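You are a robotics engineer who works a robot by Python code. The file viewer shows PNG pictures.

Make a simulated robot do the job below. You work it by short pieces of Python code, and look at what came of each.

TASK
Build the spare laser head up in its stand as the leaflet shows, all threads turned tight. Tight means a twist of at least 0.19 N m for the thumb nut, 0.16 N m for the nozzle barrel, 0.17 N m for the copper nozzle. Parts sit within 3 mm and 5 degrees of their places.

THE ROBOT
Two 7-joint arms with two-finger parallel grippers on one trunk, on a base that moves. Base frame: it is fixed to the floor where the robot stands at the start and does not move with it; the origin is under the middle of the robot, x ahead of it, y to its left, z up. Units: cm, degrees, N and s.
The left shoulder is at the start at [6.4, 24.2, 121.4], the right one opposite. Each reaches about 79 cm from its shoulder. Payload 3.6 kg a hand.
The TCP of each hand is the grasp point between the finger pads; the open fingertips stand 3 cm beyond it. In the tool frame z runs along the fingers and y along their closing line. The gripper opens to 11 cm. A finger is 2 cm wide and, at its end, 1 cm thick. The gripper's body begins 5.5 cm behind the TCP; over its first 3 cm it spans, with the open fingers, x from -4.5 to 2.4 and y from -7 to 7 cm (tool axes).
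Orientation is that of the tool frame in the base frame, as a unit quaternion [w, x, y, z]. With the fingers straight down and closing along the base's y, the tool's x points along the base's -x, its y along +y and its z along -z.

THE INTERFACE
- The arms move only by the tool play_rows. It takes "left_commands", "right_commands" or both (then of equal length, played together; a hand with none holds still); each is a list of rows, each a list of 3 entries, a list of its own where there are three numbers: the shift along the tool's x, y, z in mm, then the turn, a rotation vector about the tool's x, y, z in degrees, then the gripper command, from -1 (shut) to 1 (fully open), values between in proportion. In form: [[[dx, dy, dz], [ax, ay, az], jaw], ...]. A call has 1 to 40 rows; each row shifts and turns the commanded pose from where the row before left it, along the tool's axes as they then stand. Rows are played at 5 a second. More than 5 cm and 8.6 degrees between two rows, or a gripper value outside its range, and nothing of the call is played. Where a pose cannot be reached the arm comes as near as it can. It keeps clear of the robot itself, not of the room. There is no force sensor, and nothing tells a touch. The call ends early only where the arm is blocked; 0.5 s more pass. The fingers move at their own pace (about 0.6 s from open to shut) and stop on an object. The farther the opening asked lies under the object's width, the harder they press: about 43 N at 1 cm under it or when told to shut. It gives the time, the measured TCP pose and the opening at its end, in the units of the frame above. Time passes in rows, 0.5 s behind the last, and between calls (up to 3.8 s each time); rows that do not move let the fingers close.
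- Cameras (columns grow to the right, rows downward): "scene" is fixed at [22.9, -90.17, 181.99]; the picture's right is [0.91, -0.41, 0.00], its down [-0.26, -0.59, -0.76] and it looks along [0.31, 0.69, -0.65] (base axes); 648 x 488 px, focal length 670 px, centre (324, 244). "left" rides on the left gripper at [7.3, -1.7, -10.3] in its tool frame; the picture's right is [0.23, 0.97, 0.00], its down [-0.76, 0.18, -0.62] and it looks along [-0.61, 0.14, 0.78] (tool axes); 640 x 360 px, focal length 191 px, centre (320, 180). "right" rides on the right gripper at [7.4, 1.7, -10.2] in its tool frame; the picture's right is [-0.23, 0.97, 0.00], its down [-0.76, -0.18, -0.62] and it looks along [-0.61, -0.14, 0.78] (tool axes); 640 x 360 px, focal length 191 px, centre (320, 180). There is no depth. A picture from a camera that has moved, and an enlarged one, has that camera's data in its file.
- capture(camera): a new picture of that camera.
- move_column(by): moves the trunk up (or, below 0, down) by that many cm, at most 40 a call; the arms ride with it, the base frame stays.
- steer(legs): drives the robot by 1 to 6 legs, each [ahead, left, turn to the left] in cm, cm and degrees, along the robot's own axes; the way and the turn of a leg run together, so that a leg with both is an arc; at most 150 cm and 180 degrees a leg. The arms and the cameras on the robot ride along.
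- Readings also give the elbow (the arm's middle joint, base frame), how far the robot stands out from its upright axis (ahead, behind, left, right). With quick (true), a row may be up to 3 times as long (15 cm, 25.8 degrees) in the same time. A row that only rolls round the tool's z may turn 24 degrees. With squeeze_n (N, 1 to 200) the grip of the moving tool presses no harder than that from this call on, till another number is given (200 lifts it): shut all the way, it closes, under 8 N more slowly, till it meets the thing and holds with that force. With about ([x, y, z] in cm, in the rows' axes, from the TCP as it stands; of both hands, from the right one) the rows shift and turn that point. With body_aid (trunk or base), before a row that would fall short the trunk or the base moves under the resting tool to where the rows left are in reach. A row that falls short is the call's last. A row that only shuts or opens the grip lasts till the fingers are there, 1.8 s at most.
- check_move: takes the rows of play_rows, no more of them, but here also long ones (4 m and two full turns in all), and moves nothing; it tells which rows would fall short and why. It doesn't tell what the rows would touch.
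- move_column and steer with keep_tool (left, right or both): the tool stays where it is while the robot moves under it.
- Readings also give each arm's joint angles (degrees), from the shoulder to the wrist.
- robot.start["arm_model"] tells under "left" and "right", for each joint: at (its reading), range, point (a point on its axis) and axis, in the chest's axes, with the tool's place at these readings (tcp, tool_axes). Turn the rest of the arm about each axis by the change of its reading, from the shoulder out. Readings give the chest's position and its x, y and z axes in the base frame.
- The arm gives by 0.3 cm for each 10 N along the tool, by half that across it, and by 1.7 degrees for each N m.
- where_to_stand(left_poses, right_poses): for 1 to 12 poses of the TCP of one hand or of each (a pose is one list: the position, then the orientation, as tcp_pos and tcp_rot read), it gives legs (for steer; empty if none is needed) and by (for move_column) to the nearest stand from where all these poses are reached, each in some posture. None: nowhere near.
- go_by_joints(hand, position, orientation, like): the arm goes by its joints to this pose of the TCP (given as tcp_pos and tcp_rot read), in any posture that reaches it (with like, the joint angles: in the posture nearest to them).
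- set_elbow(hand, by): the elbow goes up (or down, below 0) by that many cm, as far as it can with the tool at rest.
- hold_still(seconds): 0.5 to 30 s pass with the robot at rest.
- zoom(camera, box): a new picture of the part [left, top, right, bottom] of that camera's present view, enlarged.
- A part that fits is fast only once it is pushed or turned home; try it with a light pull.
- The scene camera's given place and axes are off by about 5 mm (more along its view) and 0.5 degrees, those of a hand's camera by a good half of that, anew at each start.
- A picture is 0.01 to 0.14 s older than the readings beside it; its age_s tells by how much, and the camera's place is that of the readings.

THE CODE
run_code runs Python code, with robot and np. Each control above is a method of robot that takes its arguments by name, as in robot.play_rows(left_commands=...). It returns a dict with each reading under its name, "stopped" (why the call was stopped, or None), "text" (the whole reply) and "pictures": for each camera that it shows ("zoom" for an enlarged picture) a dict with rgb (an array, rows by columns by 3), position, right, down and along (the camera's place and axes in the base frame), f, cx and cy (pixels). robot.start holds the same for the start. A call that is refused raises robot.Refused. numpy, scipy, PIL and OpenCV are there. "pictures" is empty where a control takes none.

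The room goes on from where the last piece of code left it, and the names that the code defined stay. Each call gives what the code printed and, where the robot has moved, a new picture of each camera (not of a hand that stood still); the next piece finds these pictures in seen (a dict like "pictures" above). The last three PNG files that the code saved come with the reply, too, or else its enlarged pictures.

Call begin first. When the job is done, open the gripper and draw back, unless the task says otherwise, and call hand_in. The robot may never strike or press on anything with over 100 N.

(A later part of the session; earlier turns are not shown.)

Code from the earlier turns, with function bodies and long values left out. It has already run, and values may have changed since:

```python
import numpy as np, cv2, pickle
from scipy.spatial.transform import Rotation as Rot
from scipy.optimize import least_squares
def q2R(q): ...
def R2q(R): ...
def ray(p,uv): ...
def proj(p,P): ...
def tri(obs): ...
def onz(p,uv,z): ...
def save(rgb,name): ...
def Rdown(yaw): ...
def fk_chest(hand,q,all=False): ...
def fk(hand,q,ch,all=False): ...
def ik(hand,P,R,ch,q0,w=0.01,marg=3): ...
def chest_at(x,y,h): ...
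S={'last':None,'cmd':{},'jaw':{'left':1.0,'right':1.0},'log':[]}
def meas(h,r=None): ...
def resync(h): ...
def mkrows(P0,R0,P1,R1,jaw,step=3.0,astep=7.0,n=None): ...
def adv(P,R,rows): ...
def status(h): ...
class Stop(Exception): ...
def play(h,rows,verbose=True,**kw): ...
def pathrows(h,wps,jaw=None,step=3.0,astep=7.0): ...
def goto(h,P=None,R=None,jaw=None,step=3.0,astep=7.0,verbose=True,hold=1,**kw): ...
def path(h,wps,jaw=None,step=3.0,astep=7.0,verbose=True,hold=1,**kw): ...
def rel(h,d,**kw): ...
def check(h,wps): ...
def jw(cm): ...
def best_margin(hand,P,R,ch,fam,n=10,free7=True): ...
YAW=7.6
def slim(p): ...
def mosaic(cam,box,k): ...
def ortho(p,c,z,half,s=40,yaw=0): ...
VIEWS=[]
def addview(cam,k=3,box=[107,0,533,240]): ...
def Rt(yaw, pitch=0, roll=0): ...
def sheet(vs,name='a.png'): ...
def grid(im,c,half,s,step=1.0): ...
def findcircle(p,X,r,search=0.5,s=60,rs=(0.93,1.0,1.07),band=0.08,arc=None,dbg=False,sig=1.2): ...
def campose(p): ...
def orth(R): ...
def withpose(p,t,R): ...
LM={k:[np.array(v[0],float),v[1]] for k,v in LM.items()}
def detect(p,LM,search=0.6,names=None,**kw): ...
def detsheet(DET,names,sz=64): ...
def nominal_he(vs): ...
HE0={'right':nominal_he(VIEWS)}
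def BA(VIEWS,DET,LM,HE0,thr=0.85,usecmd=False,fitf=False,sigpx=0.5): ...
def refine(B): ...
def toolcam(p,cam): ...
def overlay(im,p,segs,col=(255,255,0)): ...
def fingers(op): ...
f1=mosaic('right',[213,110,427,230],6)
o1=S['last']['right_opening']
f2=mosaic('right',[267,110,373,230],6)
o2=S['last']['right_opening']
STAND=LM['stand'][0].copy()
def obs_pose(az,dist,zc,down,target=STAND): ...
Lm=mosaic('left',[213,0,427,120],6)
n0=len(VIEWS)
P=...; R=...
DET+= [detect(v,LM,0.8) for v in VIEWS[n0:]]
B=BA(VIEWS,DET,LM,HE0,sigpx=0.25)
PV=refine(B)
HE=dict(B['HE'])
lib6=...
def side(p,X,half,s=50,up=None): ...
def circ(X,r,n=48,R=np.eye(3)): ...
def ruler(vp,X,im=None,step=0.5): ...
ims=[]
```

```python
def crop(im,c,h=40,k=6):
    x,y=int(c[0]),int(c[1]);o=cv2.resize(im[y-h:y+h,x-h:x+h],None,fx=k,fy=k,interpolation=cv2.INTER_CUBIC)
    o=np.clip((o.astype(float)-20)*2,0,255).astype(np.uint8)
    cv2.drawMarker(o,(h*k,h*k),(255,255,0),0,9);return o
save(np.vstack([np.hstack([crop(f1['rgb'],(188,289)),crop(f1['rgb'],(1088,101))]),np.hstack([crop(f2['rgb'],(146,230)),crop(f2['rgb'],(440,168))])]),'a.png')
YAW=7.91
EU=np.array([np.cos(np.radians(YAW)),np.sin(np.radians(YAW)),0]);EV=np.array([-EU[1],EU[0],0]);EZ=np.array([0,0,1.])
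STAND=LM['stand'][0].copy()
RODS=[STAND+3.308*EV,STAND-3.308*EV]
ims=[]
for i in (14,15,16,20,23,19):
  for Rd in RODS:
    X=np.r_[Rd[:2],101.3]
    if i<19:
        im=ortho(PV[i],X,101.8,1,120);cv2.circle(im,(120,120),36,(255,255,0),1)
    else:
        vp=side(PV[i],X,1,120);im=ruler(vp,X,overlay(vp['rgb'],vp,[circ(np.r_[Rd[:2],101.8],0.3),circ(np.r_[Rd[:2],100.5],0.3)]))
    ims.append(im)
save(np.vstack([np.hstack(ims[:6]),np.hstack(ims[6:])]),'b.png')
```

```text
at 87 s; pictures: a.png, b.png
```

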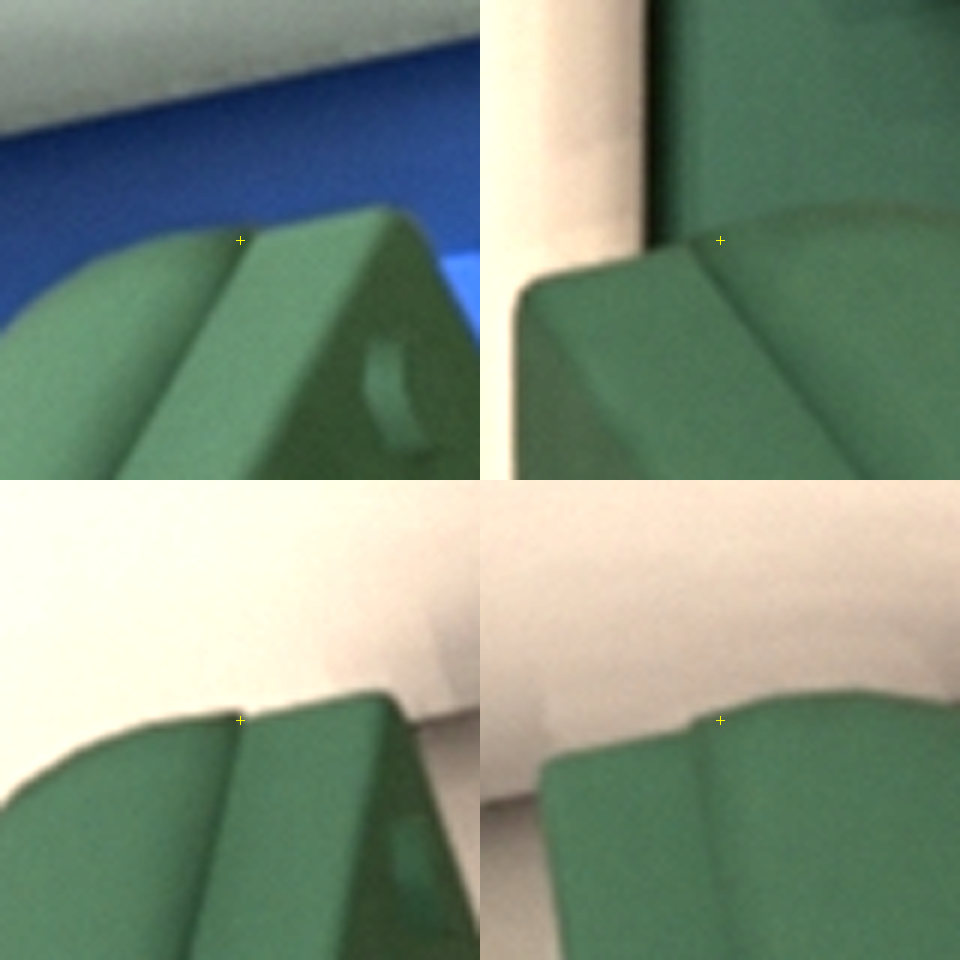

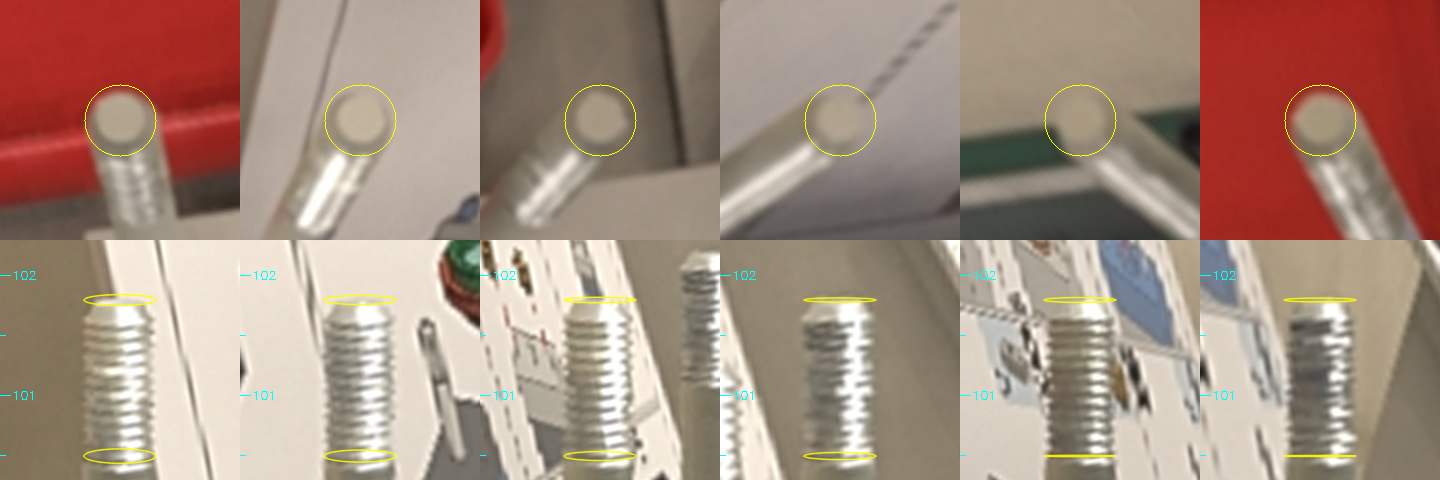

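```python
t1=toolcam(f1,'right');t2=toolcam(f2,'right');dd=(o1-o2)/2
for s_,a,b in((-1,(190.5,287.8),(147,229.2)),(1,(1083.3,102.2),(435.3,169.3))):
    t1s=dict(t1);t1s['position']=t1['position']-np.array([0,s_*dd,0])
    print(tri([(t1s,a),(t2,b)]))
```

```text
(array([ 1.058, -1.893,  2.761]), [0.001767938380689326, 0.001767938380689951])
(array([1.057, 1.917, 2.76 ]), [0.0018450233545718286, 0.0018450233545715708])
at 87 s; pictures: none, as the robot has not moved
```

```python
dz=0.17
for k in LM: LM[k][0]=LM[k][0]-[0,0,dz]
HE['right']=(HE['right'][0]+[-0.015,0,dz],HE['right'][1])
PV=[withpose(v,np.array(v['position'])-[0,0,dz],campose(v)[1]) for v in PV]
# left mount: refit from the shifted camera poses
ts=[v['tcp'][1].T@(v['position']-v['tcp'][0]) for v in PV if v['cam']=='left'];HE['left']=(np.mean(ts,0),HE['left'][1]);print(HE['left'][0],np.std(ts,0))
STAND=LM['stand'][0].copy();RODS=[np.r_[(STAND+s_*3.308*EV)[:2],101.63] for s_ in(1,-1)]
lib7=r'''
def pnp(obs,t0,C0,sp=0.1,sr=0.12,pivot=None,sigpx=0.2):
    """obs: (picture, X, uv). Fits a rigid correction about pivot with priors."""
    pivot=t0 if pivot is None else pivot
    X=np.array([o[1] for o in obs]);n=np.array([[(o[2][0]-o[0]['cx'])/o[0]['f'],(o[2][1]-o[0]['cy'])/o[0]['f']] for o in obs])
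    fs=572 if obs[0][0].get('cam')!='scene' else 2000
    def pose(x):
        dR=Rot.from_rotvec(np.radians(x[3:])).as_matrix();return pivot+dR@(t0-pivot)+x[:3],dR@C0
    def err(x):
        t,C=pose(x);d=(X-t)@C;return (d[:,:2]/d[:,2:]-n)*fs
    def f(x):
        e=err(x)/sigpx;nn=np.linalg.norm(e,axis=1,keepdims=True)+1e-9
        return np.r_[(e*np.sqrt(4*np.log1p(nn**2/4))/nn).ravel(),x[:3]/sp,x[3:]/sr]
    x0=least_squares(lambda x:np.r_[err(x).ravel()/2,x[:3]/sp,x[3:]/sr],np.zeros(6),loss='soft_l1').x
    so=least_squares(f,x0)
    return (*pose(so.x),np.linalg.norm(err(so.x),axis=1),np.linalg.inv(so.jac.T@so.jac))
'''
open('lib7.py','w').write(lib7);exec(lib7)
goto('right',[50,-30,116],hold=1)
goto('right',[36,-22,112],hold=2)
robot.capture(camera='scene');
```

```text
[ 7.259 -1.454 -9.685] [0.077 0.056 0.049]
right t=89.0 pos=[ 50.13 -30.01 116.22] d=[ 0.13 -0.01  0.22] drot=[-0.02  0.23 -0.15] open=3.03 q=[76, 89, -61, 113, 138, -125, 70]
right t=90.6 pos=[ 38.6  -23.25 112.43] d=[ 2.6  -1.25  0.43] drot=[-0.12  0.11 -0.26] open=3.03 q=[72, 102, -65, 144, 130, -108, 80]
at 91 s; pictures: scene, right
```

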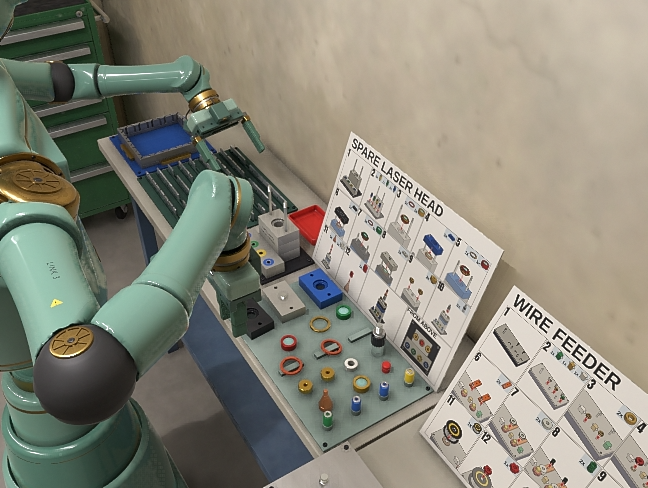

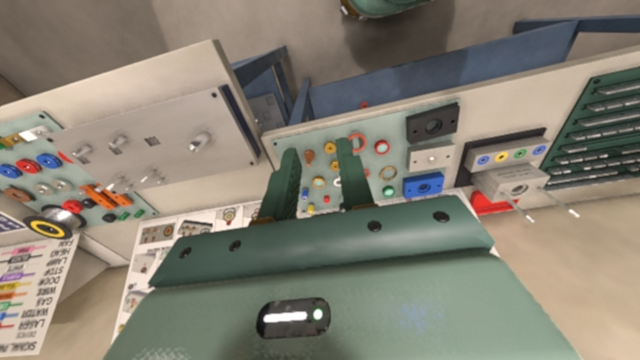

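```python
print(S['last']['text'][-300:])
sm=mosaic('scene',[222,183,438,427],6)
dS=detect(sm,LM,1.3)
obs=[(sm,LM[k][0],d['uv']) for k,d in dS.items() if d['inl']>0.7]
t_,C_,e,_=pnp(obs,*campose(sm),sp=0.7,sr=0.6)
smc=withpose(sm,t_,C_);dS=detect(smc,LM,0.25)
ks=[k for k,d in dS.items() if d['inl']>0.7]
t_,C_,e,_=pnp([(sm,LM[k][0],dS[k]['uv']) for k in ks],*campose(sm),sp=0.7,sr=0.6)
print(t_-sm['position'],dict(zip(ks,e.round(2))))
SC=(t_,C_);smc=withpose(sm,*SC)
PARTS={'fg':LM['fg'][0],'fb1':LM['fb1'][0],'fy':np.array([67.3,-28.3,90.0]),'cap':np.array([64.7,-23.8,88]),'barrel':np.array([65.2,-19.5,90]),'noz':np.array([51.7,-26.7,88.5]),'nut1':LM['nut1'][0],'cer':LM['cer'][0],'ylens':LM['ylens'][0],'or1':LM['or1'][0],'or2':np.array([58.2,-15.3,87.3]),'brass':LM['brass'][0]}
ims=[]
for k,X in PARTS.items():
    X=np.r_[X[:2],89.7];vp=side(smc,X,(2.4,5),55);im=ruler(vp,X);cv2.line(im,(132,0),(132,550),(255,255,0),1);ims.append(im)
save(np.vstack([np.hstack(ims[:6]),np.hstack(ims[6:])]),'a.png')
```

```text
ow a turn about the tool's z of: [130.0, -250.0]
trunk travel left (down, up): [-41.0, 35.3]
robot x, y, heading: [8.02, 9.86, 9.8]
stands out: [58.4, 31.3, 51.2, 62.2]
chest position: [10.41, 10.11, 129.58]
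chest axes: [[0.9834, 0.1682, -0.0678], [-0.1686, 0.9857, 0.0002], [0.0669, 0.0112, 0.9977]]
[-0.533 -0.745  0.112] {'sG': np.float64(0.13), 'sY': np.float64(0.1), 'sB2': np.float64(0.04), 'blL': np.float64(0.11), 'blR': np.float64(0.16), 'grL': np.float64(0.09), 'grR': np.float64(0.18), 'bkR': np.float64(0.21), 'blC': np.float64(0.1), 'bkC': np.float64(0.73), 'rlens': np.float64(0.21), 'glens': np.float64(0.17), 'ylens': np.float64(0.37), 'cer': np.float64(0.41), 'nut1': np.float64(0.07), 'nut2': np.float64(0.14), 'brass': np.float64(0.49), 'fg': np.float64(0.61), 'fb1': np.float64(0.16), 'fb2': np.float64(0.17), 'fy': np.float64(3.0), 'stand': np.float64(0.2)}
at 91 s; pictures: a.png
```

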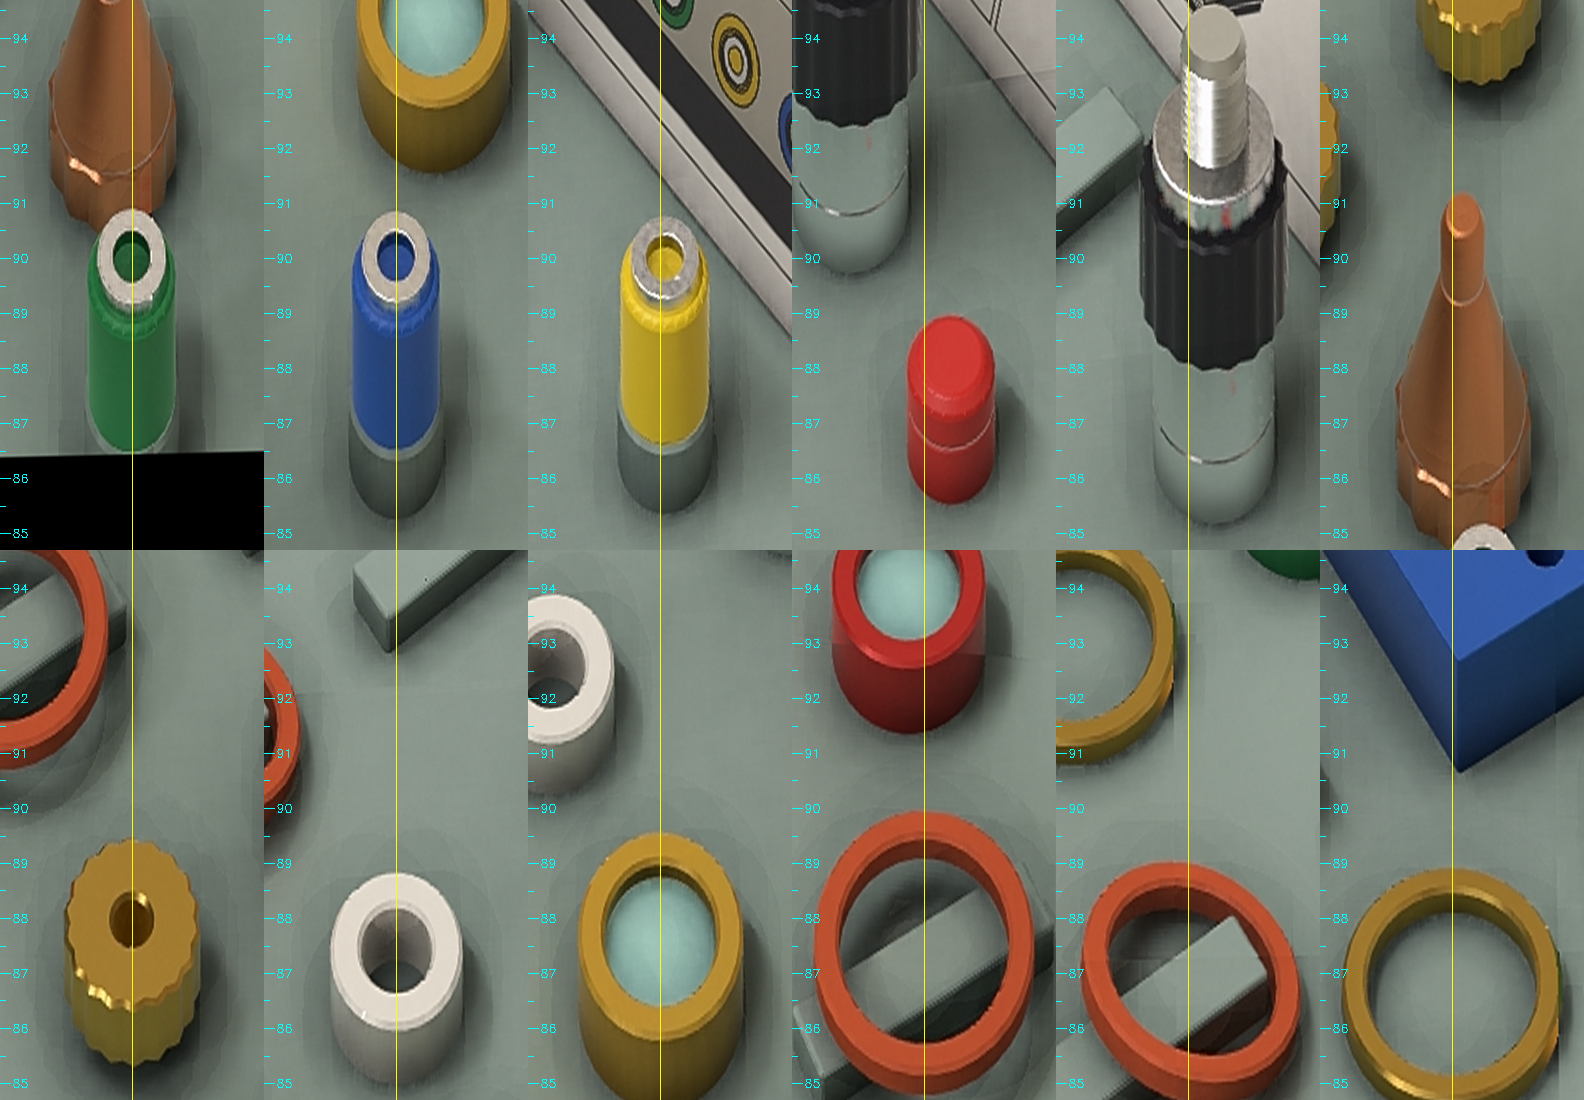

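```python
print(S['last']['text'])
lib8=r'''
MAT=86.32
OFF={'right':(np.zeros(3),np.eye(3))}
ACTIVE=set(LM)-{'fy','bkC','blC'}
def localize(cam='right',box=None,k=3,search=0.4,thr=0.8,names=None,verbose=True,pic=None):
    box=box or ([107,0,533,240] if cam=='right' else [160,0,480,180])
    if cam=='left' and k==3:k=4
    m=pic or mosaic(cam,box,k)
    P,R=meas(cam);t0=P+R@HE[cam][0];C0=R@HE[cam][1]
    nm=[n for n in (names or ACTIVE) if np.linalg.norm(LM[n][0][:2]-t0[:2])<(27 if cam=='right' else 55)]
    p=withpose(m,t0,C0);d=detect(p,LM,search,names=nm,rs=(1.0,))
    ks=[k for k in d if d[k]['inl']>=thr and abs(d[k]['r']-LM[k][1])<0.05]
    if not ks: raise Stop('no landmarks')
    t,C,e,cov=pnp([(m,LM[k][0],d[k]['uv']) for k in ks],t0,C0,sp=0.08,sr=0.09,pivot=P)
    Rn=C@HE[cam][1].T;Pn=t-Rn@HE[cam][0]
    p=withpose(m,t,C);p['det']=d;p['tcp']=(Pn,Rn)
    S['pic_'+cam]=p;S['true_'+cam]=(Pn,Rn)
    Pc,Rc=S['cmd'][cam];OFF[cam]=(Pn-Pc,Rn@Rc.T)
    if verbose: print(' loc',cam,Pn,'sd',np.sqrt(np.diag(cov))[:3].round(3),'vs read',(Pn-P).round(2),'n',len(ks),'e med %.2f max %.2f'%(np.median(e),e.max()),ks[int(e.argmax())])
    return Pn,Rn
def tocmd(P,R,h='right'):
    return np.array(P,float)-OFF[h][0],OFF[h][1].T@R
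def go(P,R,h='right',**kw):
    return goto(h,*tocmd(P,R,h),**kw)
def perr(P,R,h='right'):
    Pn,Rn=S['true_'+h];return Pn-P,np.degrees(Rot.from_matrix(Rn@R.T).as_rotvec())
def servo(P,R,tol=0.03,rtol=0.25,n=4,step=2.0,move=True,ztol=None,lk={},**kw):
    P=np.array(P,float)
    for i in range(n):
        if i or move: go(P,R,hold=3,verbose=False,step=step,**kw)
        localize(verbose=(i==0),**lk);e,a=perr(P,R);print('  err',e,a.round(2))
        if np.abs(e[:2]).max()<tol and abs(e[2])<(ztol or 2*tol) and np.abs(a).max()<rtol:break
    return e
def grip(cm,n=4,**kw):
    j=-1.0 if cm is None else jw(cm)
    return play('right',[[[0,0,0],[0,0,0],j]]*n,**kw)
'''
open('lib8.py','w').write(lib8);exec(lib8)
for k in LM:
    rs=[d[k]['r'] for d in DET[:19] if k in d and d[k]['inl']>.85]
    if rs: LM[k][1]=float(np.median(rs))
R0=Rt(YAW)
goto('right',[50,-29,106],R0,jaw=jw(3.2))
```

```text
time_s: 90.6
left_tcp_pos: [56.42, 32.18, 103.45]
left_tcp_rot: [0.356, 0.531, 0.724, -0.258]
left_opening: 11.01
left_joint angles: [52.9, 42.2, -54.2, 87.8, 121.8, -70.5, -37.9]
left_elbow: [24.43, 56.69, 114.73]
right_tcp_pos: [38.6, -23.25, 112.43]
right_tcp_rot: [-0.001, -0.064, 0.998, -0.001]
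right_opening: 3.03
right_joint angles: [71.6, 101.7, -64.7, 144.0, 129.7, -107.5, 79.8]
right_elbow: [19.03, -44.73, 132.18]
right hand out of reach, approached as far as the arm can: row 6 (row 6: joint 4 at its end (1 is at the shoulder); short by 2.8 cm and 0.0 degrees)
right joints allow a turn about the tool's z of: [130.0, -250.0]
trunk travel left (down, up): [-41.0, 35.3]
robot x, y, heading: [8.02, 9.86, 9.8]
stands out: [58.4, 31.3, 51.2, 62.2]
chest position: [10.41, 10.11, 129.58]
chest axes: [[0.9834, 0.1682, -0.0678], [-0.1686, 0.9857, 0.0002], [0.0669, 0.0112, 0.9977]]
right t=92.5 pos=[ 52.39 -30.22 106.44] d=[ 2.39 -1.22  0.44] drot=[-0.02  0.23 -0.23] open=3.22 q=[66, 86, -68, 108, 118, -103, 56]
at 92 s; pictures: scene, right
```

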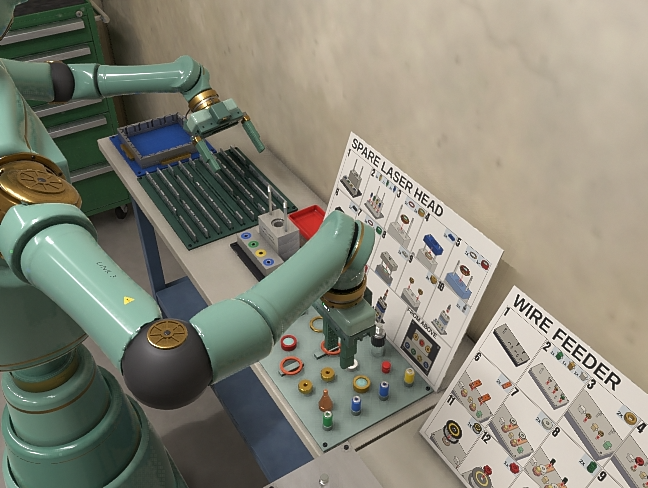

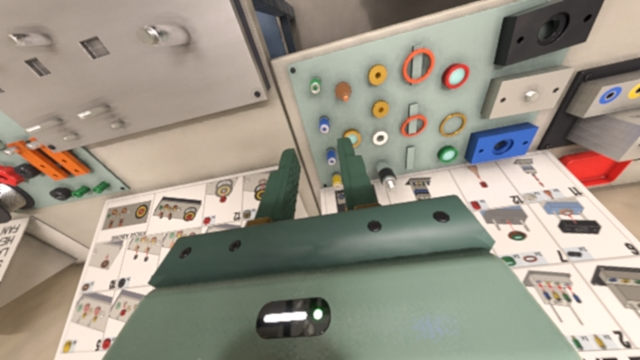

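```python
lib9=r'''
def play(h,rows,verbose=True,**kw):
    for i in range(0,len(rows),40):
        ch=rows[i:i+40]
        r=robot.play_rows(**{h+'_commands':ch},**kw)
        S['last']=r;S['cmd'][h]=adv(*S['cmd'][h],ch);S['jaw'][h]=ch[-1][2]
        S['log'].append((h,S['cmd'][h],meas(h),r[h+'_joint angles']))
        odd=[l for l in r['text'].split('\n') if not l.startswith(('time_s','left_','right_','trunk travel','robot x','stands out','chest ')) and 'allow a turn' not in l]
        if odd: print('NOTE',odd)
        if r['stopped'] or 'out of reach' in r['text']:
            print('STOPPED',r['stopped']);print(status(h));resync(h);raise Stop(r['stopped'])
    if verbose: print(status(h))
    return r
def scenepic(X,half=4,k=6):
    p=withpose(robot.start['pictures']['scene'],*SC);uv=proj(p,X);w,h=648/k,488/k
    l=float(np.clip(round(uv[0]-w/2),0,648-w));t=float(np.clip(round(uv[1]-h/2),0,488-h))
    z=slim(robot.zoom(camera='scene',box=[l,t,l+w,t+h])['pictures']['zoom']);z['cam']='scene'
    return withpose(z,*SC)
def handpic(cam,X,k=6,pose=None):
    P,R=pose or S['true_'+cam];t=P+R@HE[cam][0];C=R@HE[cam][1]
    p=dict(position=t,right=C[:,0],down=C[:,1],along=C[:,2],f=190.7,cx=320,cy=180);uv=proj(p,X);w,h=640/k,360/k
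    l=float(np.clip(round(uv[0]-w/2),0,640-w));tp=float(np.clip(round(uv[1]-h/2),0,360-h))
    z=slim(robot.zoom(camera=cam,box=[l,tp,l+w,tp+h])['pictures']['zoom']);z['cam']=cam
    return withpose(z,t,C)
def tbox(P,R,x0,x1,y0,y1,z):
    return [P+R@np.array(v) for v in([x0,y0,z],[x1,y0,z],[x1,y1,z],[x0,y1,z],[x0,y0,z])]
'''
open('lib9.py','w').write(lib9);exec(lib9)
S['cmd']['right']=(meas('right')[0],S['cmd']['right'][1])
X=LM['fb1'][0]
servo([X[0],X[1],96],R0)
P,R=S['true_right']
sp=scenepic(P+[0,0,6],k=3.5)
save(overlay(sp['rgb'],sp,[tbox(P,R,-4.5,2.4,-7,7,-5.5),tbox(P,R,-4.5,2.4,-7,7,-8.5)]),'a.png')
```

```text
loc right [ 56.028 -30.047  96.109] sd [0.008 0.005 0.011] vs read [-0.07 -0.13 -0.11] n 8 e med 0.22 max 0.50 cer
  err [-0.099 -0.12   0.109] [ 0.03  0.09 -0.18]
  err [-0.016 -0.025 -0.048] [0.02 0.05 0.34]
  err [ 0.025 -0.025  0.011] [ 0.    0.05 -0.18]
at 96 s; pictures: scene, right, a.png
```

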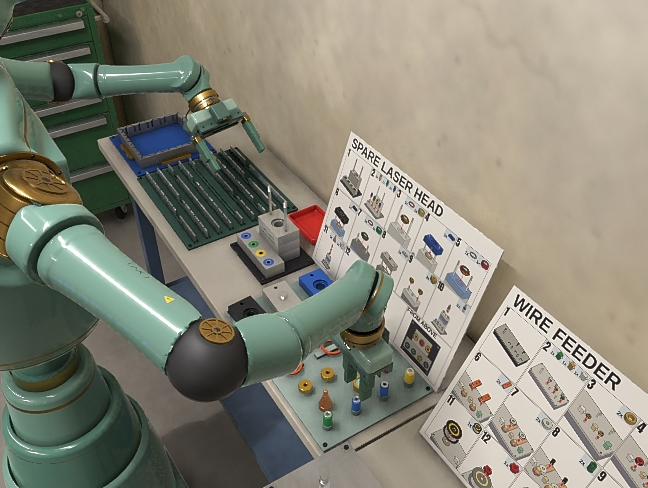

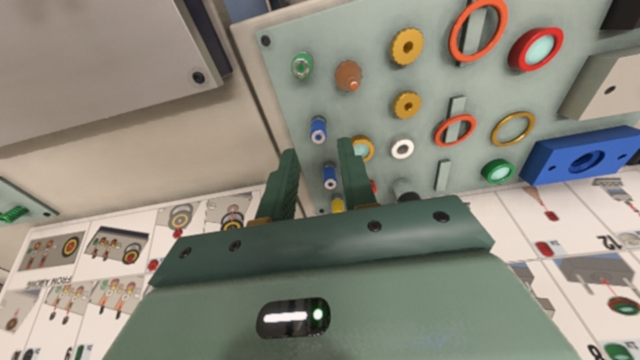

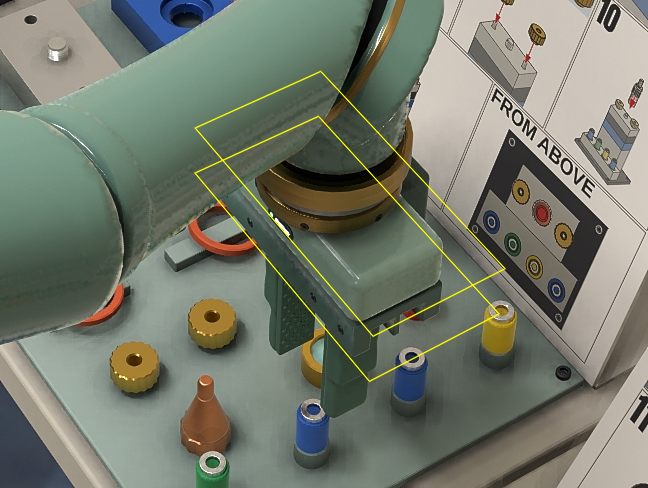

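```python
X=LM['fb1'][0].copy()
servo([X[0],X[1],91.2],R0,rtol=0.5,step=1.5)
grip(None,6,squeeze_n=30)
ACTIVE.discard('fb1')
Pg,Rg=localize()
p=handpic('right',X);d=findcircle(p,X,0.63,0.3,dbg=True);print(d['C'],d['r'],d['inl'])
print('in hand',Rg.T@(d['C']-Pg))
save(p['rgb'],'a.png')
rel('right',[0,0,3],step=0.7,hold=2)
localize()
P,R=S['true_right'];Xt=P+R@(Rg.T@(d['C']-Pg))
p=handpic('right',Xt);d2=findcircle(p,Xt,0.63,0.3,dbg=True);print('in hand',R.T@(d2['C']-P),d2['r'],d2['inl'])
save(p['rgb'],'b.png');sp=scenepic(Xt-[0,0,2]);save(sp['rgb'],'c.png')
```

```text
loc right [ 56.066 -29.846  91.239] sd [0.004 0.004 0.011] vs read [ 0.01 -0.02 -0.14] n 5 e med 0.23 max 1.00 cer
  err [-0.061  0.081  0.039] [-0.15  0.12 -0.23]
  err [ 0.022 -0.08  -0.008] [ 0.39 -0.03  0.25]
  err [ 0.098  0.052 -0.065] [-0.16 -0.29 -0.2 ]
  err [-0.042 -0.045  0.003] [-0.01  0.26  0.29]
right t=102.3 pos=[ 56.11 -29.87  91.25] d=[-0.049 -0.059  0.088] drot=[-0.01  0.33  0.15] open=1.48 q=[55, 71, -76, 88, 101, -80, 42]
 loc right [ 56.082 -29.909  91.178] sd [0.005 0.005 0.014] vs read [-0.03 -0.04 -0.07] n 5 e med 0.36 max 0.71 nut2
[ 56.11  -29.922  90.013] 0.6330181697123581 0.7638888888888888
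in hand [-0.031 -0.017  1.165]
right t=103.8 pos=[ 56.14 -30.01  94.2 ] d=[-0.019 -0.199  0.038] drot=[-0.01  0.33  0.15] open=1.48 q=[58, 73, -75, 91, 104, -84, 45]
 loc right [ 56.17  -29.989  94.182] sd [0.007 0.009 0.016] vs read [ 0.03  0.02 -0.02] n 5 e med 0.34 max 0.47 cer
in hand [-0.034 -0.02   1.165] 0.6289978547631937 0.8333333333333334
at 104 s; pictures: scene, right, a.png, b.png, c.png
```

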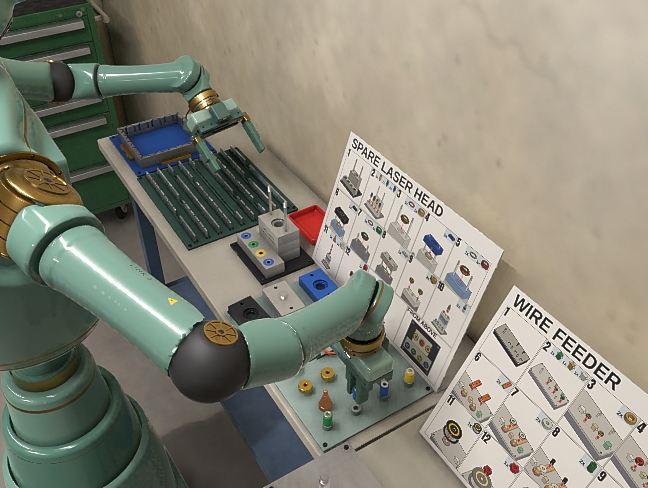

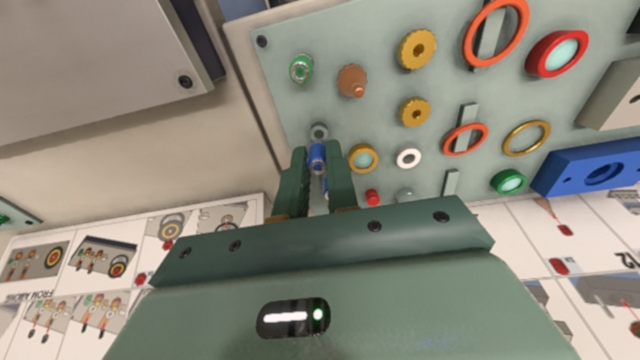

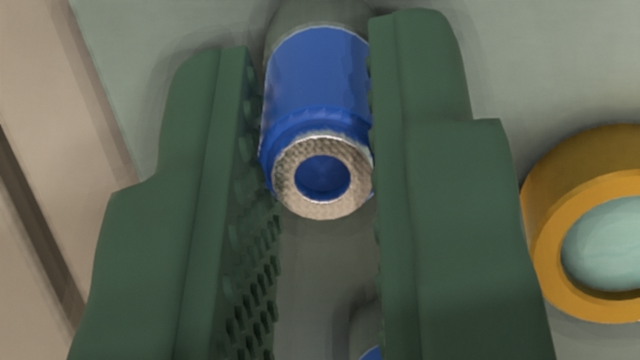

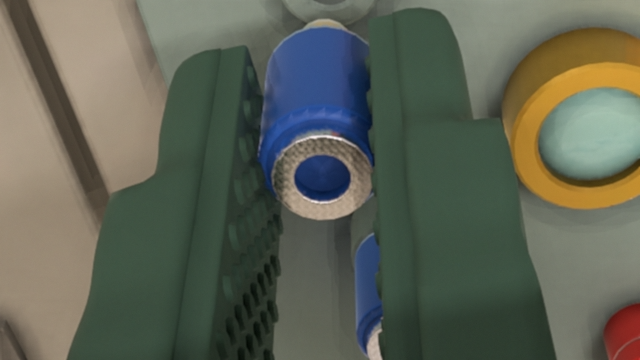

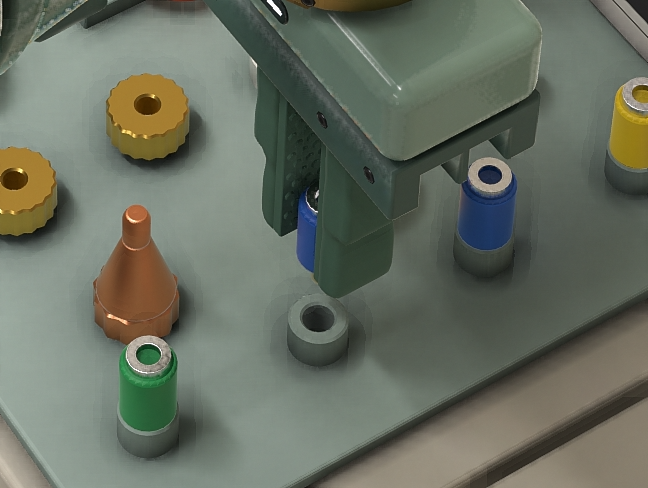

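```python
INH=R.T@(d2['C']-P)
T=LM['sB2'][0].copy()
OFF['right']=(OFF['right'][0],np.eye(3))
path('right',[([55.5,-29.5,101],R0),([T[0]-1,T[1],101],R0),([T[0],T[1],95.5],R0)],hold=3)
P,R=localize();print(perr(np.array([T[0],T[1],95.5]),R0))
for dlt in ([0.05,0,0],[0.05,0,0],[-0.05,0,0],[-0.05,0,0],[0,0.05,0],[0,0.05,0],[0,-0.05,0],[0,-0.05,0],[0,0,-0.3],[0,0,-0.3]):
    rel('right',dlt,hold=3,verbose=False);P1,R1=localize(verbose=False,box=[213,60,426,180])
    print(dlt,'tip move',(P1+4*R1[:,2])-(P+4*R[:,2]),np.degrees(Rot.from_matrix(R1@R0.T).as_rotvec()).round(2),S['last']['right_joint angles']);P,R=P1,R1
```

```text
right t=108.1 pos=[55.05  9.11 95.75] d=[-0.079 -0.229  0.25 ] drot=[0.34 0.02 0.24] open=1.48 q=[71, 23, -86, 88, 101, -102, 99]
 loc right [55.067  9.184 95.696] sd [0.006 0.006 0.005] vs read [ 0.02  0.07 -0.05] n 11 e med 0.08 max 0.43 bkR
(array([-0.062, -0.155,  0.196]), array([0.262, 0.096, 0.282]))
[0.05, 0, 0] tip move [ 0.092  0.043 -0.012] [0.21 0.14 0.28] [71.2, 22.6, -85.8, 88.1, 101.1, -102.0, 98.8]
[0.05, 0, 0] tip move [0.    0.002 0.002] [0.2  0.14 0.28] [71.2, 22.6, -85.8, 88.1, 101.1, -102.0, 98.8]
[-0.05, 0, 0] tip move [-0.    -0.003  0.   ] [0.2  0.14 0.28] [71.2, 22.6, -85.8, 88.1, 101.1, -102.0, 98.9]
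[-0.05, 0, 0] tip move [-0.051  0.06  -0.053] [0.2  0.13 0.28] [71.1, 22.6, -85.8, 88.1, 101.0, -101.9, 98.9]
[0, 0.05, 0] tip move [-0.047  0.054  0.051] [0.2  0.13 0.28] [71.2, 22.5, -85.8, 88.2, 101.1, -102.0, 99.1]
[0, 0.05, 0] tip move [-0.001  0.001 -0.   ] [0.2  0.13 0.28] [71.2, 22.5, -85.8, 88.2, 101.1, -102.0, 99.1]
[0, -0.05, 0] tip move [ 0.002 -0.002 -0.001] [0.2  0.13 0.28] [71.2, 22.5, -85.8, 88.2, 101.1, -102.0, 99.1]
[0, -0.05, 0] tip move [ 0.057 -0.053 -0.001] [0.2  0.13 0.28] [71.2, 22.6, -85.8, 88.1, 101.1, -102.0, 98.9]
[0, 0, -0.3] tip move [ 0.036  0.015 -0.259] [0.21 0.13 0.29] [70.9, 22.4, -85.8, 87.8, 100.7, -101.7, 98.6]
[0, 0, -0.3] tip move [-0.039 -0.044 -0.309] [0.21 0.13 0.29] [70.6, 22.4, -85.9, 87.6, 100.3, -101.4, 98.4]
at 117 s; pictures: scene, right, 278_zoom.png, 280_zoom.png, 282_zoom.png
```

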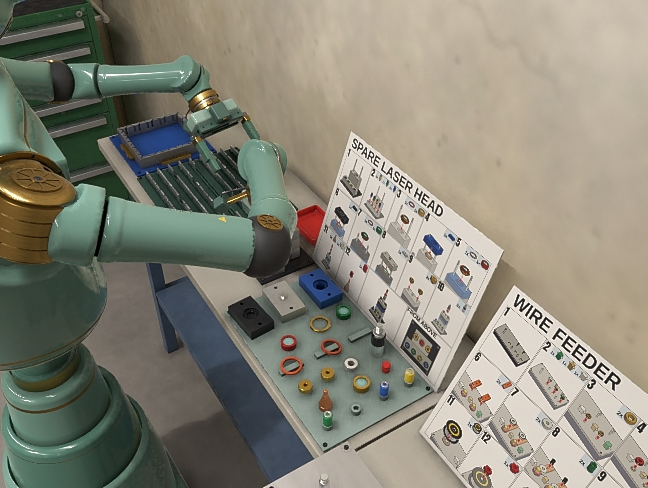

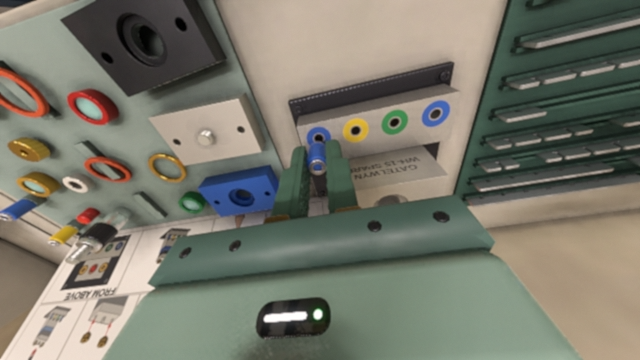

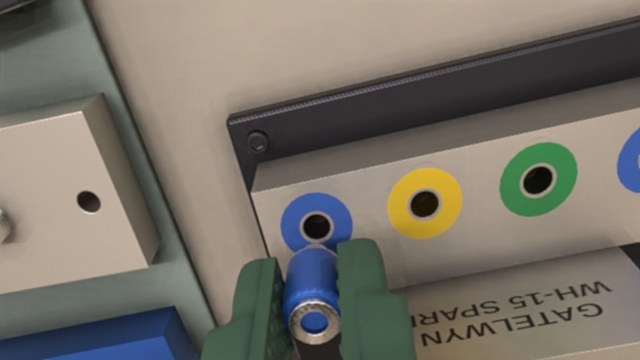

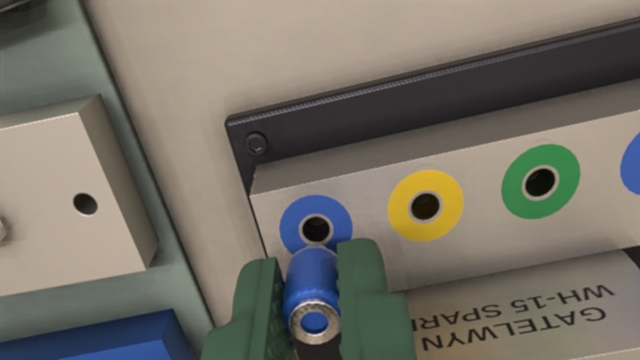

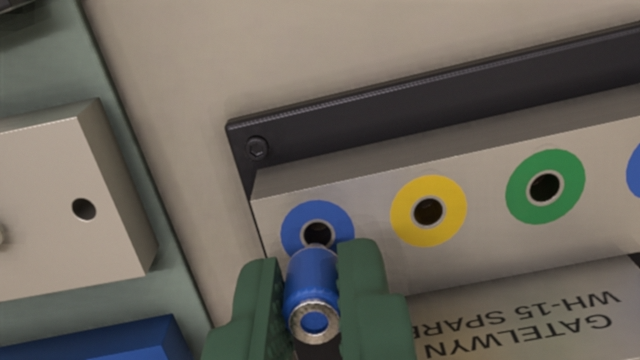

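```python
lib10=r'''
def tiperr(tip,T):
    P,R=S['true_right'];return P+R@tip-T
def align(tip,T,tol=0.035,ztol=0.1,n=6,lk={},first=True):
    """bring tool point tip to T by pure shifts"""
    T=np.array(T,float);off=[]
    for i in range(n):
        if i or first: localize(verbose=(i==0),**lk)
        e=tiperr(tip,T);print('  tip err',e)
        if np.linalg.norm(e[:2])<tol*1.2 and abs(e[2])<ztol: return e
        if i==n-1: return e
        big=np.linalg.norm(e)>0.25
        c=S['cmd']['right'][0]
        if big: off=[]
        else: off.append(c-e)
        goal=c-e if big else np.mean(off,0)
        if np.linalg.norm(goal-c)<0.03: goal=c-e
        goto('right',goal,hold=3,verbose=False,step=1.0)
def obsview(X,half=(3,3),s=100,segs=(),relocal=True,k=6):
    if relocal:
        S['last']=S['last']
        localize('left',names=[n for n in ACTIVE if n in('sB1','sG','sY','sB2','grL','grR','bkL','stand') or n.startswith('t_')],thr=0.6,box=[213,0,373,180])
    p=handpic('left',X,k);vp=side(p,X,half,s);vp['src']=p
    vp['im']=ruler(vp,X,overlay(vp['rgb'],vp,segs));return vp
def vline(X,z0,z1): return [[X[0],X[1],z0],[X[0],X[1],z1]]
'''
open('lib10.py','w').write(lib10);exec(lib10)
TIP=INH+[0,0,3.55]
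LK=dict(box=[213,60,426,180])
align(TIP,T+[0,0,0.5],lk=LK)
P,R=S['true_right']
vp=obsview(T+[0,0,1.5],(3,2.5),110,[circ(T,0.4),vline(T,89,92),[P+R@np.array(v) for v in([1,1.75,3],[-1,1.75,3])]])
save(vp['im'],'a.png');save(handpic('right',T+[0,0,1])['rgb'],'b.png')
```

```text
loc right [55.119  9.261 95.113] sd [0.011 0.011 0.01 ] vs read [-0.01  0.07  0.03] n 3 e med 0.04 max 0.04 grL
  tip err [ 0.016 -0.075  0.642]
  tip err [-0.04  -0.014  0.078]
  tip err [ 0.009 -0.006 -0.074]
 loc left [ 56.31   32.212 103.366] sd [0.02  0.03  0.025] vs read [-0.1  -0.01 -0.08] n 6 e med 0.03 max 0.08 sB2
at 119 s; pictures: scene, right, a.png, b.png
```

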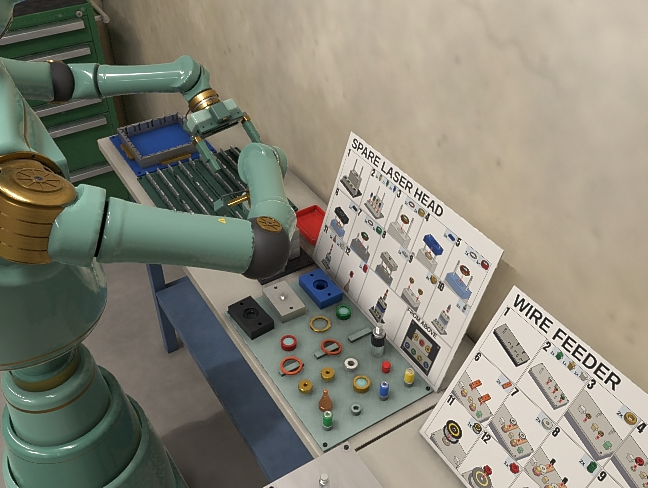

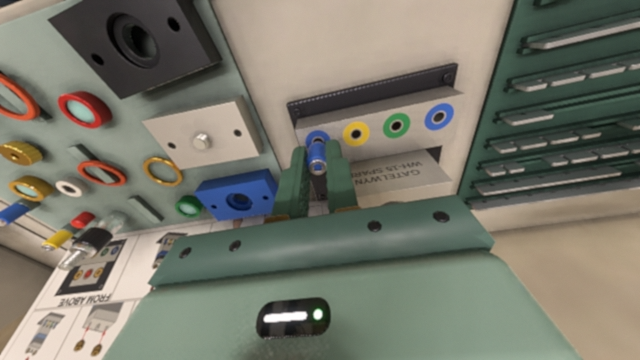

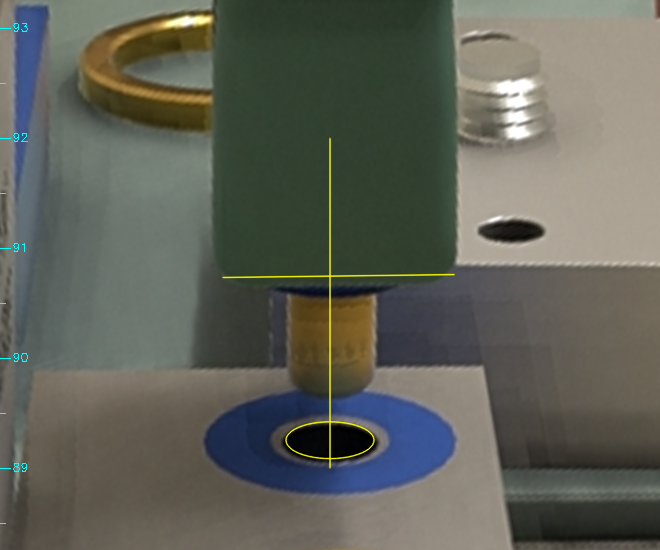

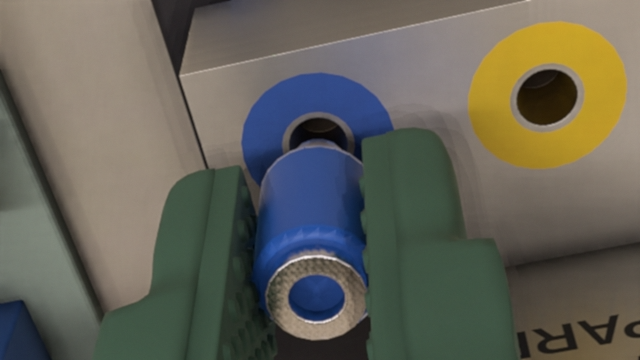

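```python
def sink(dz,tip,T,lk=LK,step=0.3):
    rel('right',[0,0,-dz],step=step,hold=3,verbose=False);P,R=localize(verbose=False,**lk)
    print('  sink',dz,'tip',tiperr(tip,T),'lag',P-S['cmd']['right'][0],'open',S['last']['right_opening'])
    return P,R
print('lag',S['true_right'][0]-S['cmd']['right'][0])
for dz in (0.8,0.5,0.3):
    P,R=sink(dz,TIP,T)
vp=obsview(T+[0,0,1.5],(3,2.5),110,[circ(T,0.4),vline(T,89,92)],relocal=False)
save(vp['im'],'a.png');p=handpic('right',T+[0,0,1]);save(p['rgb'],'b.png')
d=findcircle(p,P+R@INH,0.63,0.3);print('in hand',R.T@(d['C']-P),d['r'],d['C']-T)
```

```text
lag [-0.041 -0.097  0.217]
  sink 0.8 tip [ 0.018 -0.008 -0.338] lag [-0.041 -0.099  0.252] open 1.48
  sink 0.5 tip [ 0.019 -0.01  -0.61 ] lag [-0.05  -0.1    0.481] open 1.48
  sink 0.3 tip [ 0.021 -0.008 -0.763] lag [-0.047 -0.096  0.627] open 1.48
in hand [-0.036 -0.018  1.165] 0.6310760820965127 [ 0.017 -0.016  2.787]
at 123 s; pictures: scene, right, a.png, b.png
```

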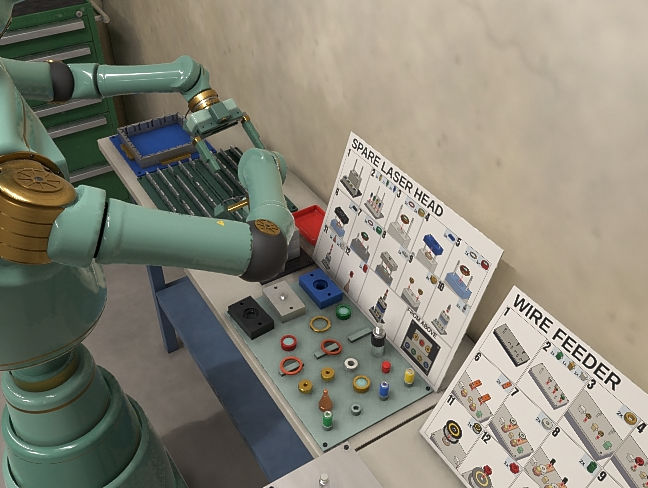

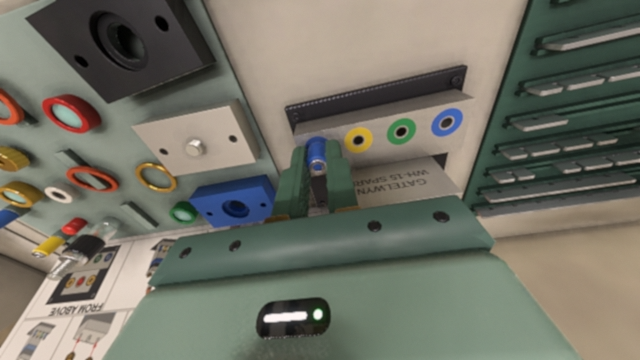

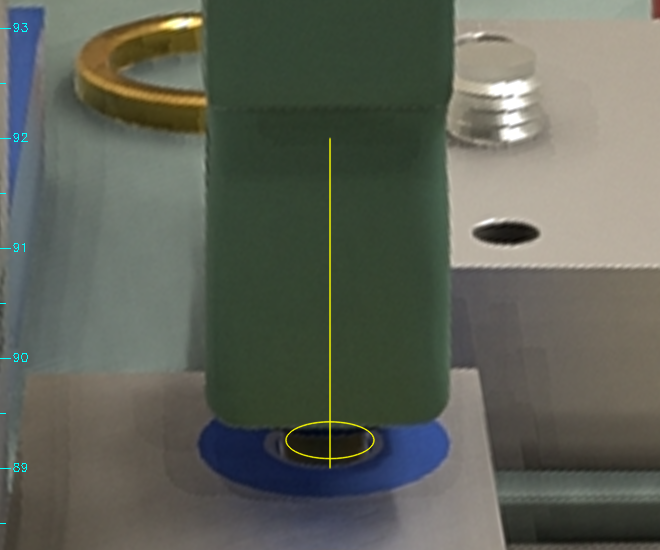

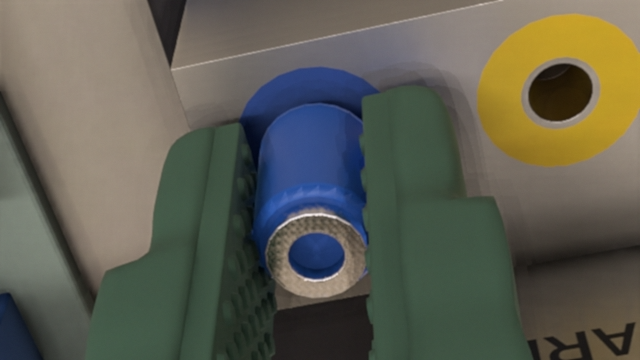

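```python
for dz in (0.2,0.2):
    P,R=sink(dz,TIP,T)
    p=handpic('right',T+[0,0,1]);d=findcircle(p,P+R@INH,0.63,0.3);print('in hand',R.T@(d['C']-P),d['r'],d['C']-T)
vp=obsview(T+[0,0,1.5],(3,2.5),110,[circ(T,0.4),vline(T,89,92)])
save(vp['im'],'a.png');save(p['rgb'],'b.png')
```

```text
sink 0.2 tip [ 0.023 -0.006 -1.094] lag [-0.045 -0.096  0.497] open 1.48
in hand [-0.033 -0.014  1.165] 0.6339002241055934 [ 0.015 -0.012  2.456]
  sink 0.2 tip [ 0.025 -0.003 -1.184] lag [-0.044 -0.097  0.607] open 1.48
in hand [-0.034 -0.015  1.165] 0.6330304846260477 [ 0.018 -0.013  2.366]
 loc left [ 56.264  32.218 103.391] sd [0.02  0.03  0.025] vs read [-0.09 -0.   -0.08] n 6 e med 0.04 max 0.10 sB2
at 124 s; pictures: scene, right, a.png, b.png
```

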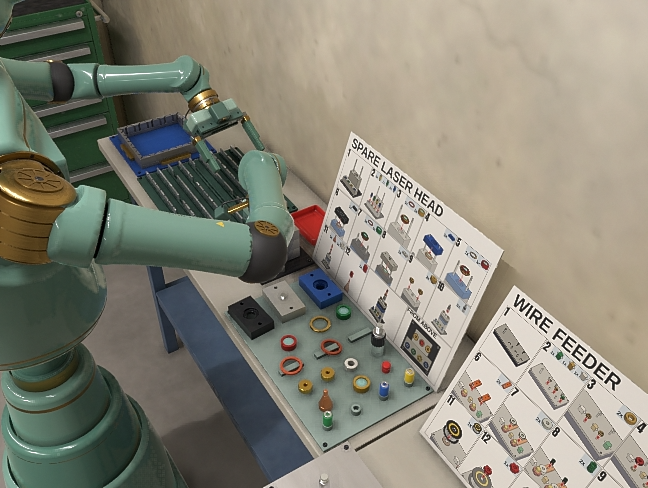

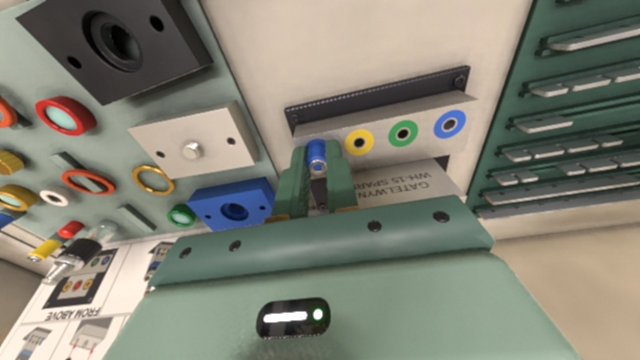

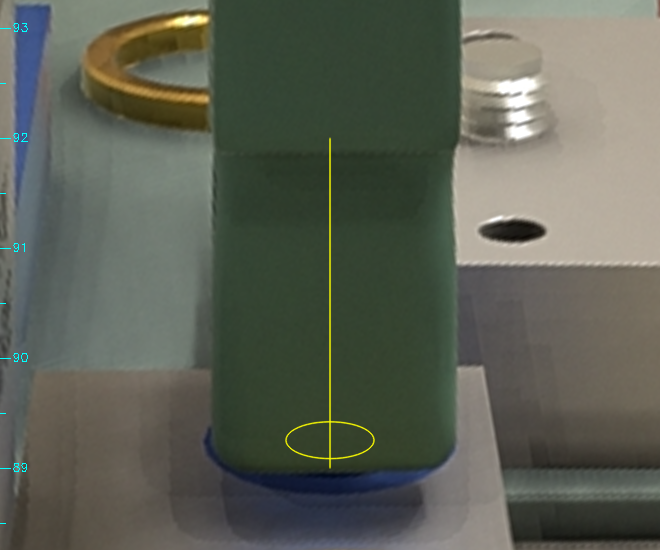

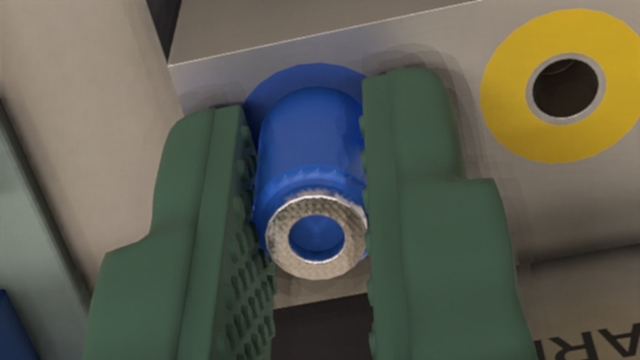

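```python
def topcheck(T,INH,r=0.63):
    P,R=S['true_right'];X=P+R@INH
    p=handpic('right',X);d=findcircle(p,X,r,0.3);print('    in hand',R.T@(d['C']-P),'r %.3f'%d['r'],'top',d['C']-T);return p
for dz in (0.2,0.1,-0.6,-0.2):
    P,R=sink(dz,TIP,T);topcheck(T,INH)
```

```text
sink 0.2 tip [ 0.023 -0.004 -1.184] lag [-0.045 -0.095  0.806] open 1.48
    in hand [-0.033 -0.012  1.165] r 0.635 top [ 0.014 -0.009  2.366]
  sink 0.1 tip [ 0.026 -0.003 -1.187] lag [-0.052 -0.096  0.903] open 1.48
    in hand [-0.033 -0.011  1.165] r 0.635 top [ 0.011 -0.008  2.363]
  sink -0.6 tip [ 0.024 -0.003 -1.187] lag [-0.036 -0.086  0.303] open 1.48
    in hand [-0.034 -0.013  1.165] r 0.634 top [ 0.023 -0.002  2.363]
  sink -0.2 tip [ 0.021 -0.005 -1.185] lag [-0.02  -0.097  0.106] open 1.48
    in hand [-0.034 -0.013  1.165] r 0.632 top [ 0.035 -0.011  2.365]
at 128 s; pictures: scene, 321_zoom.png, 323_zoom.png, 324_zoom.png
```

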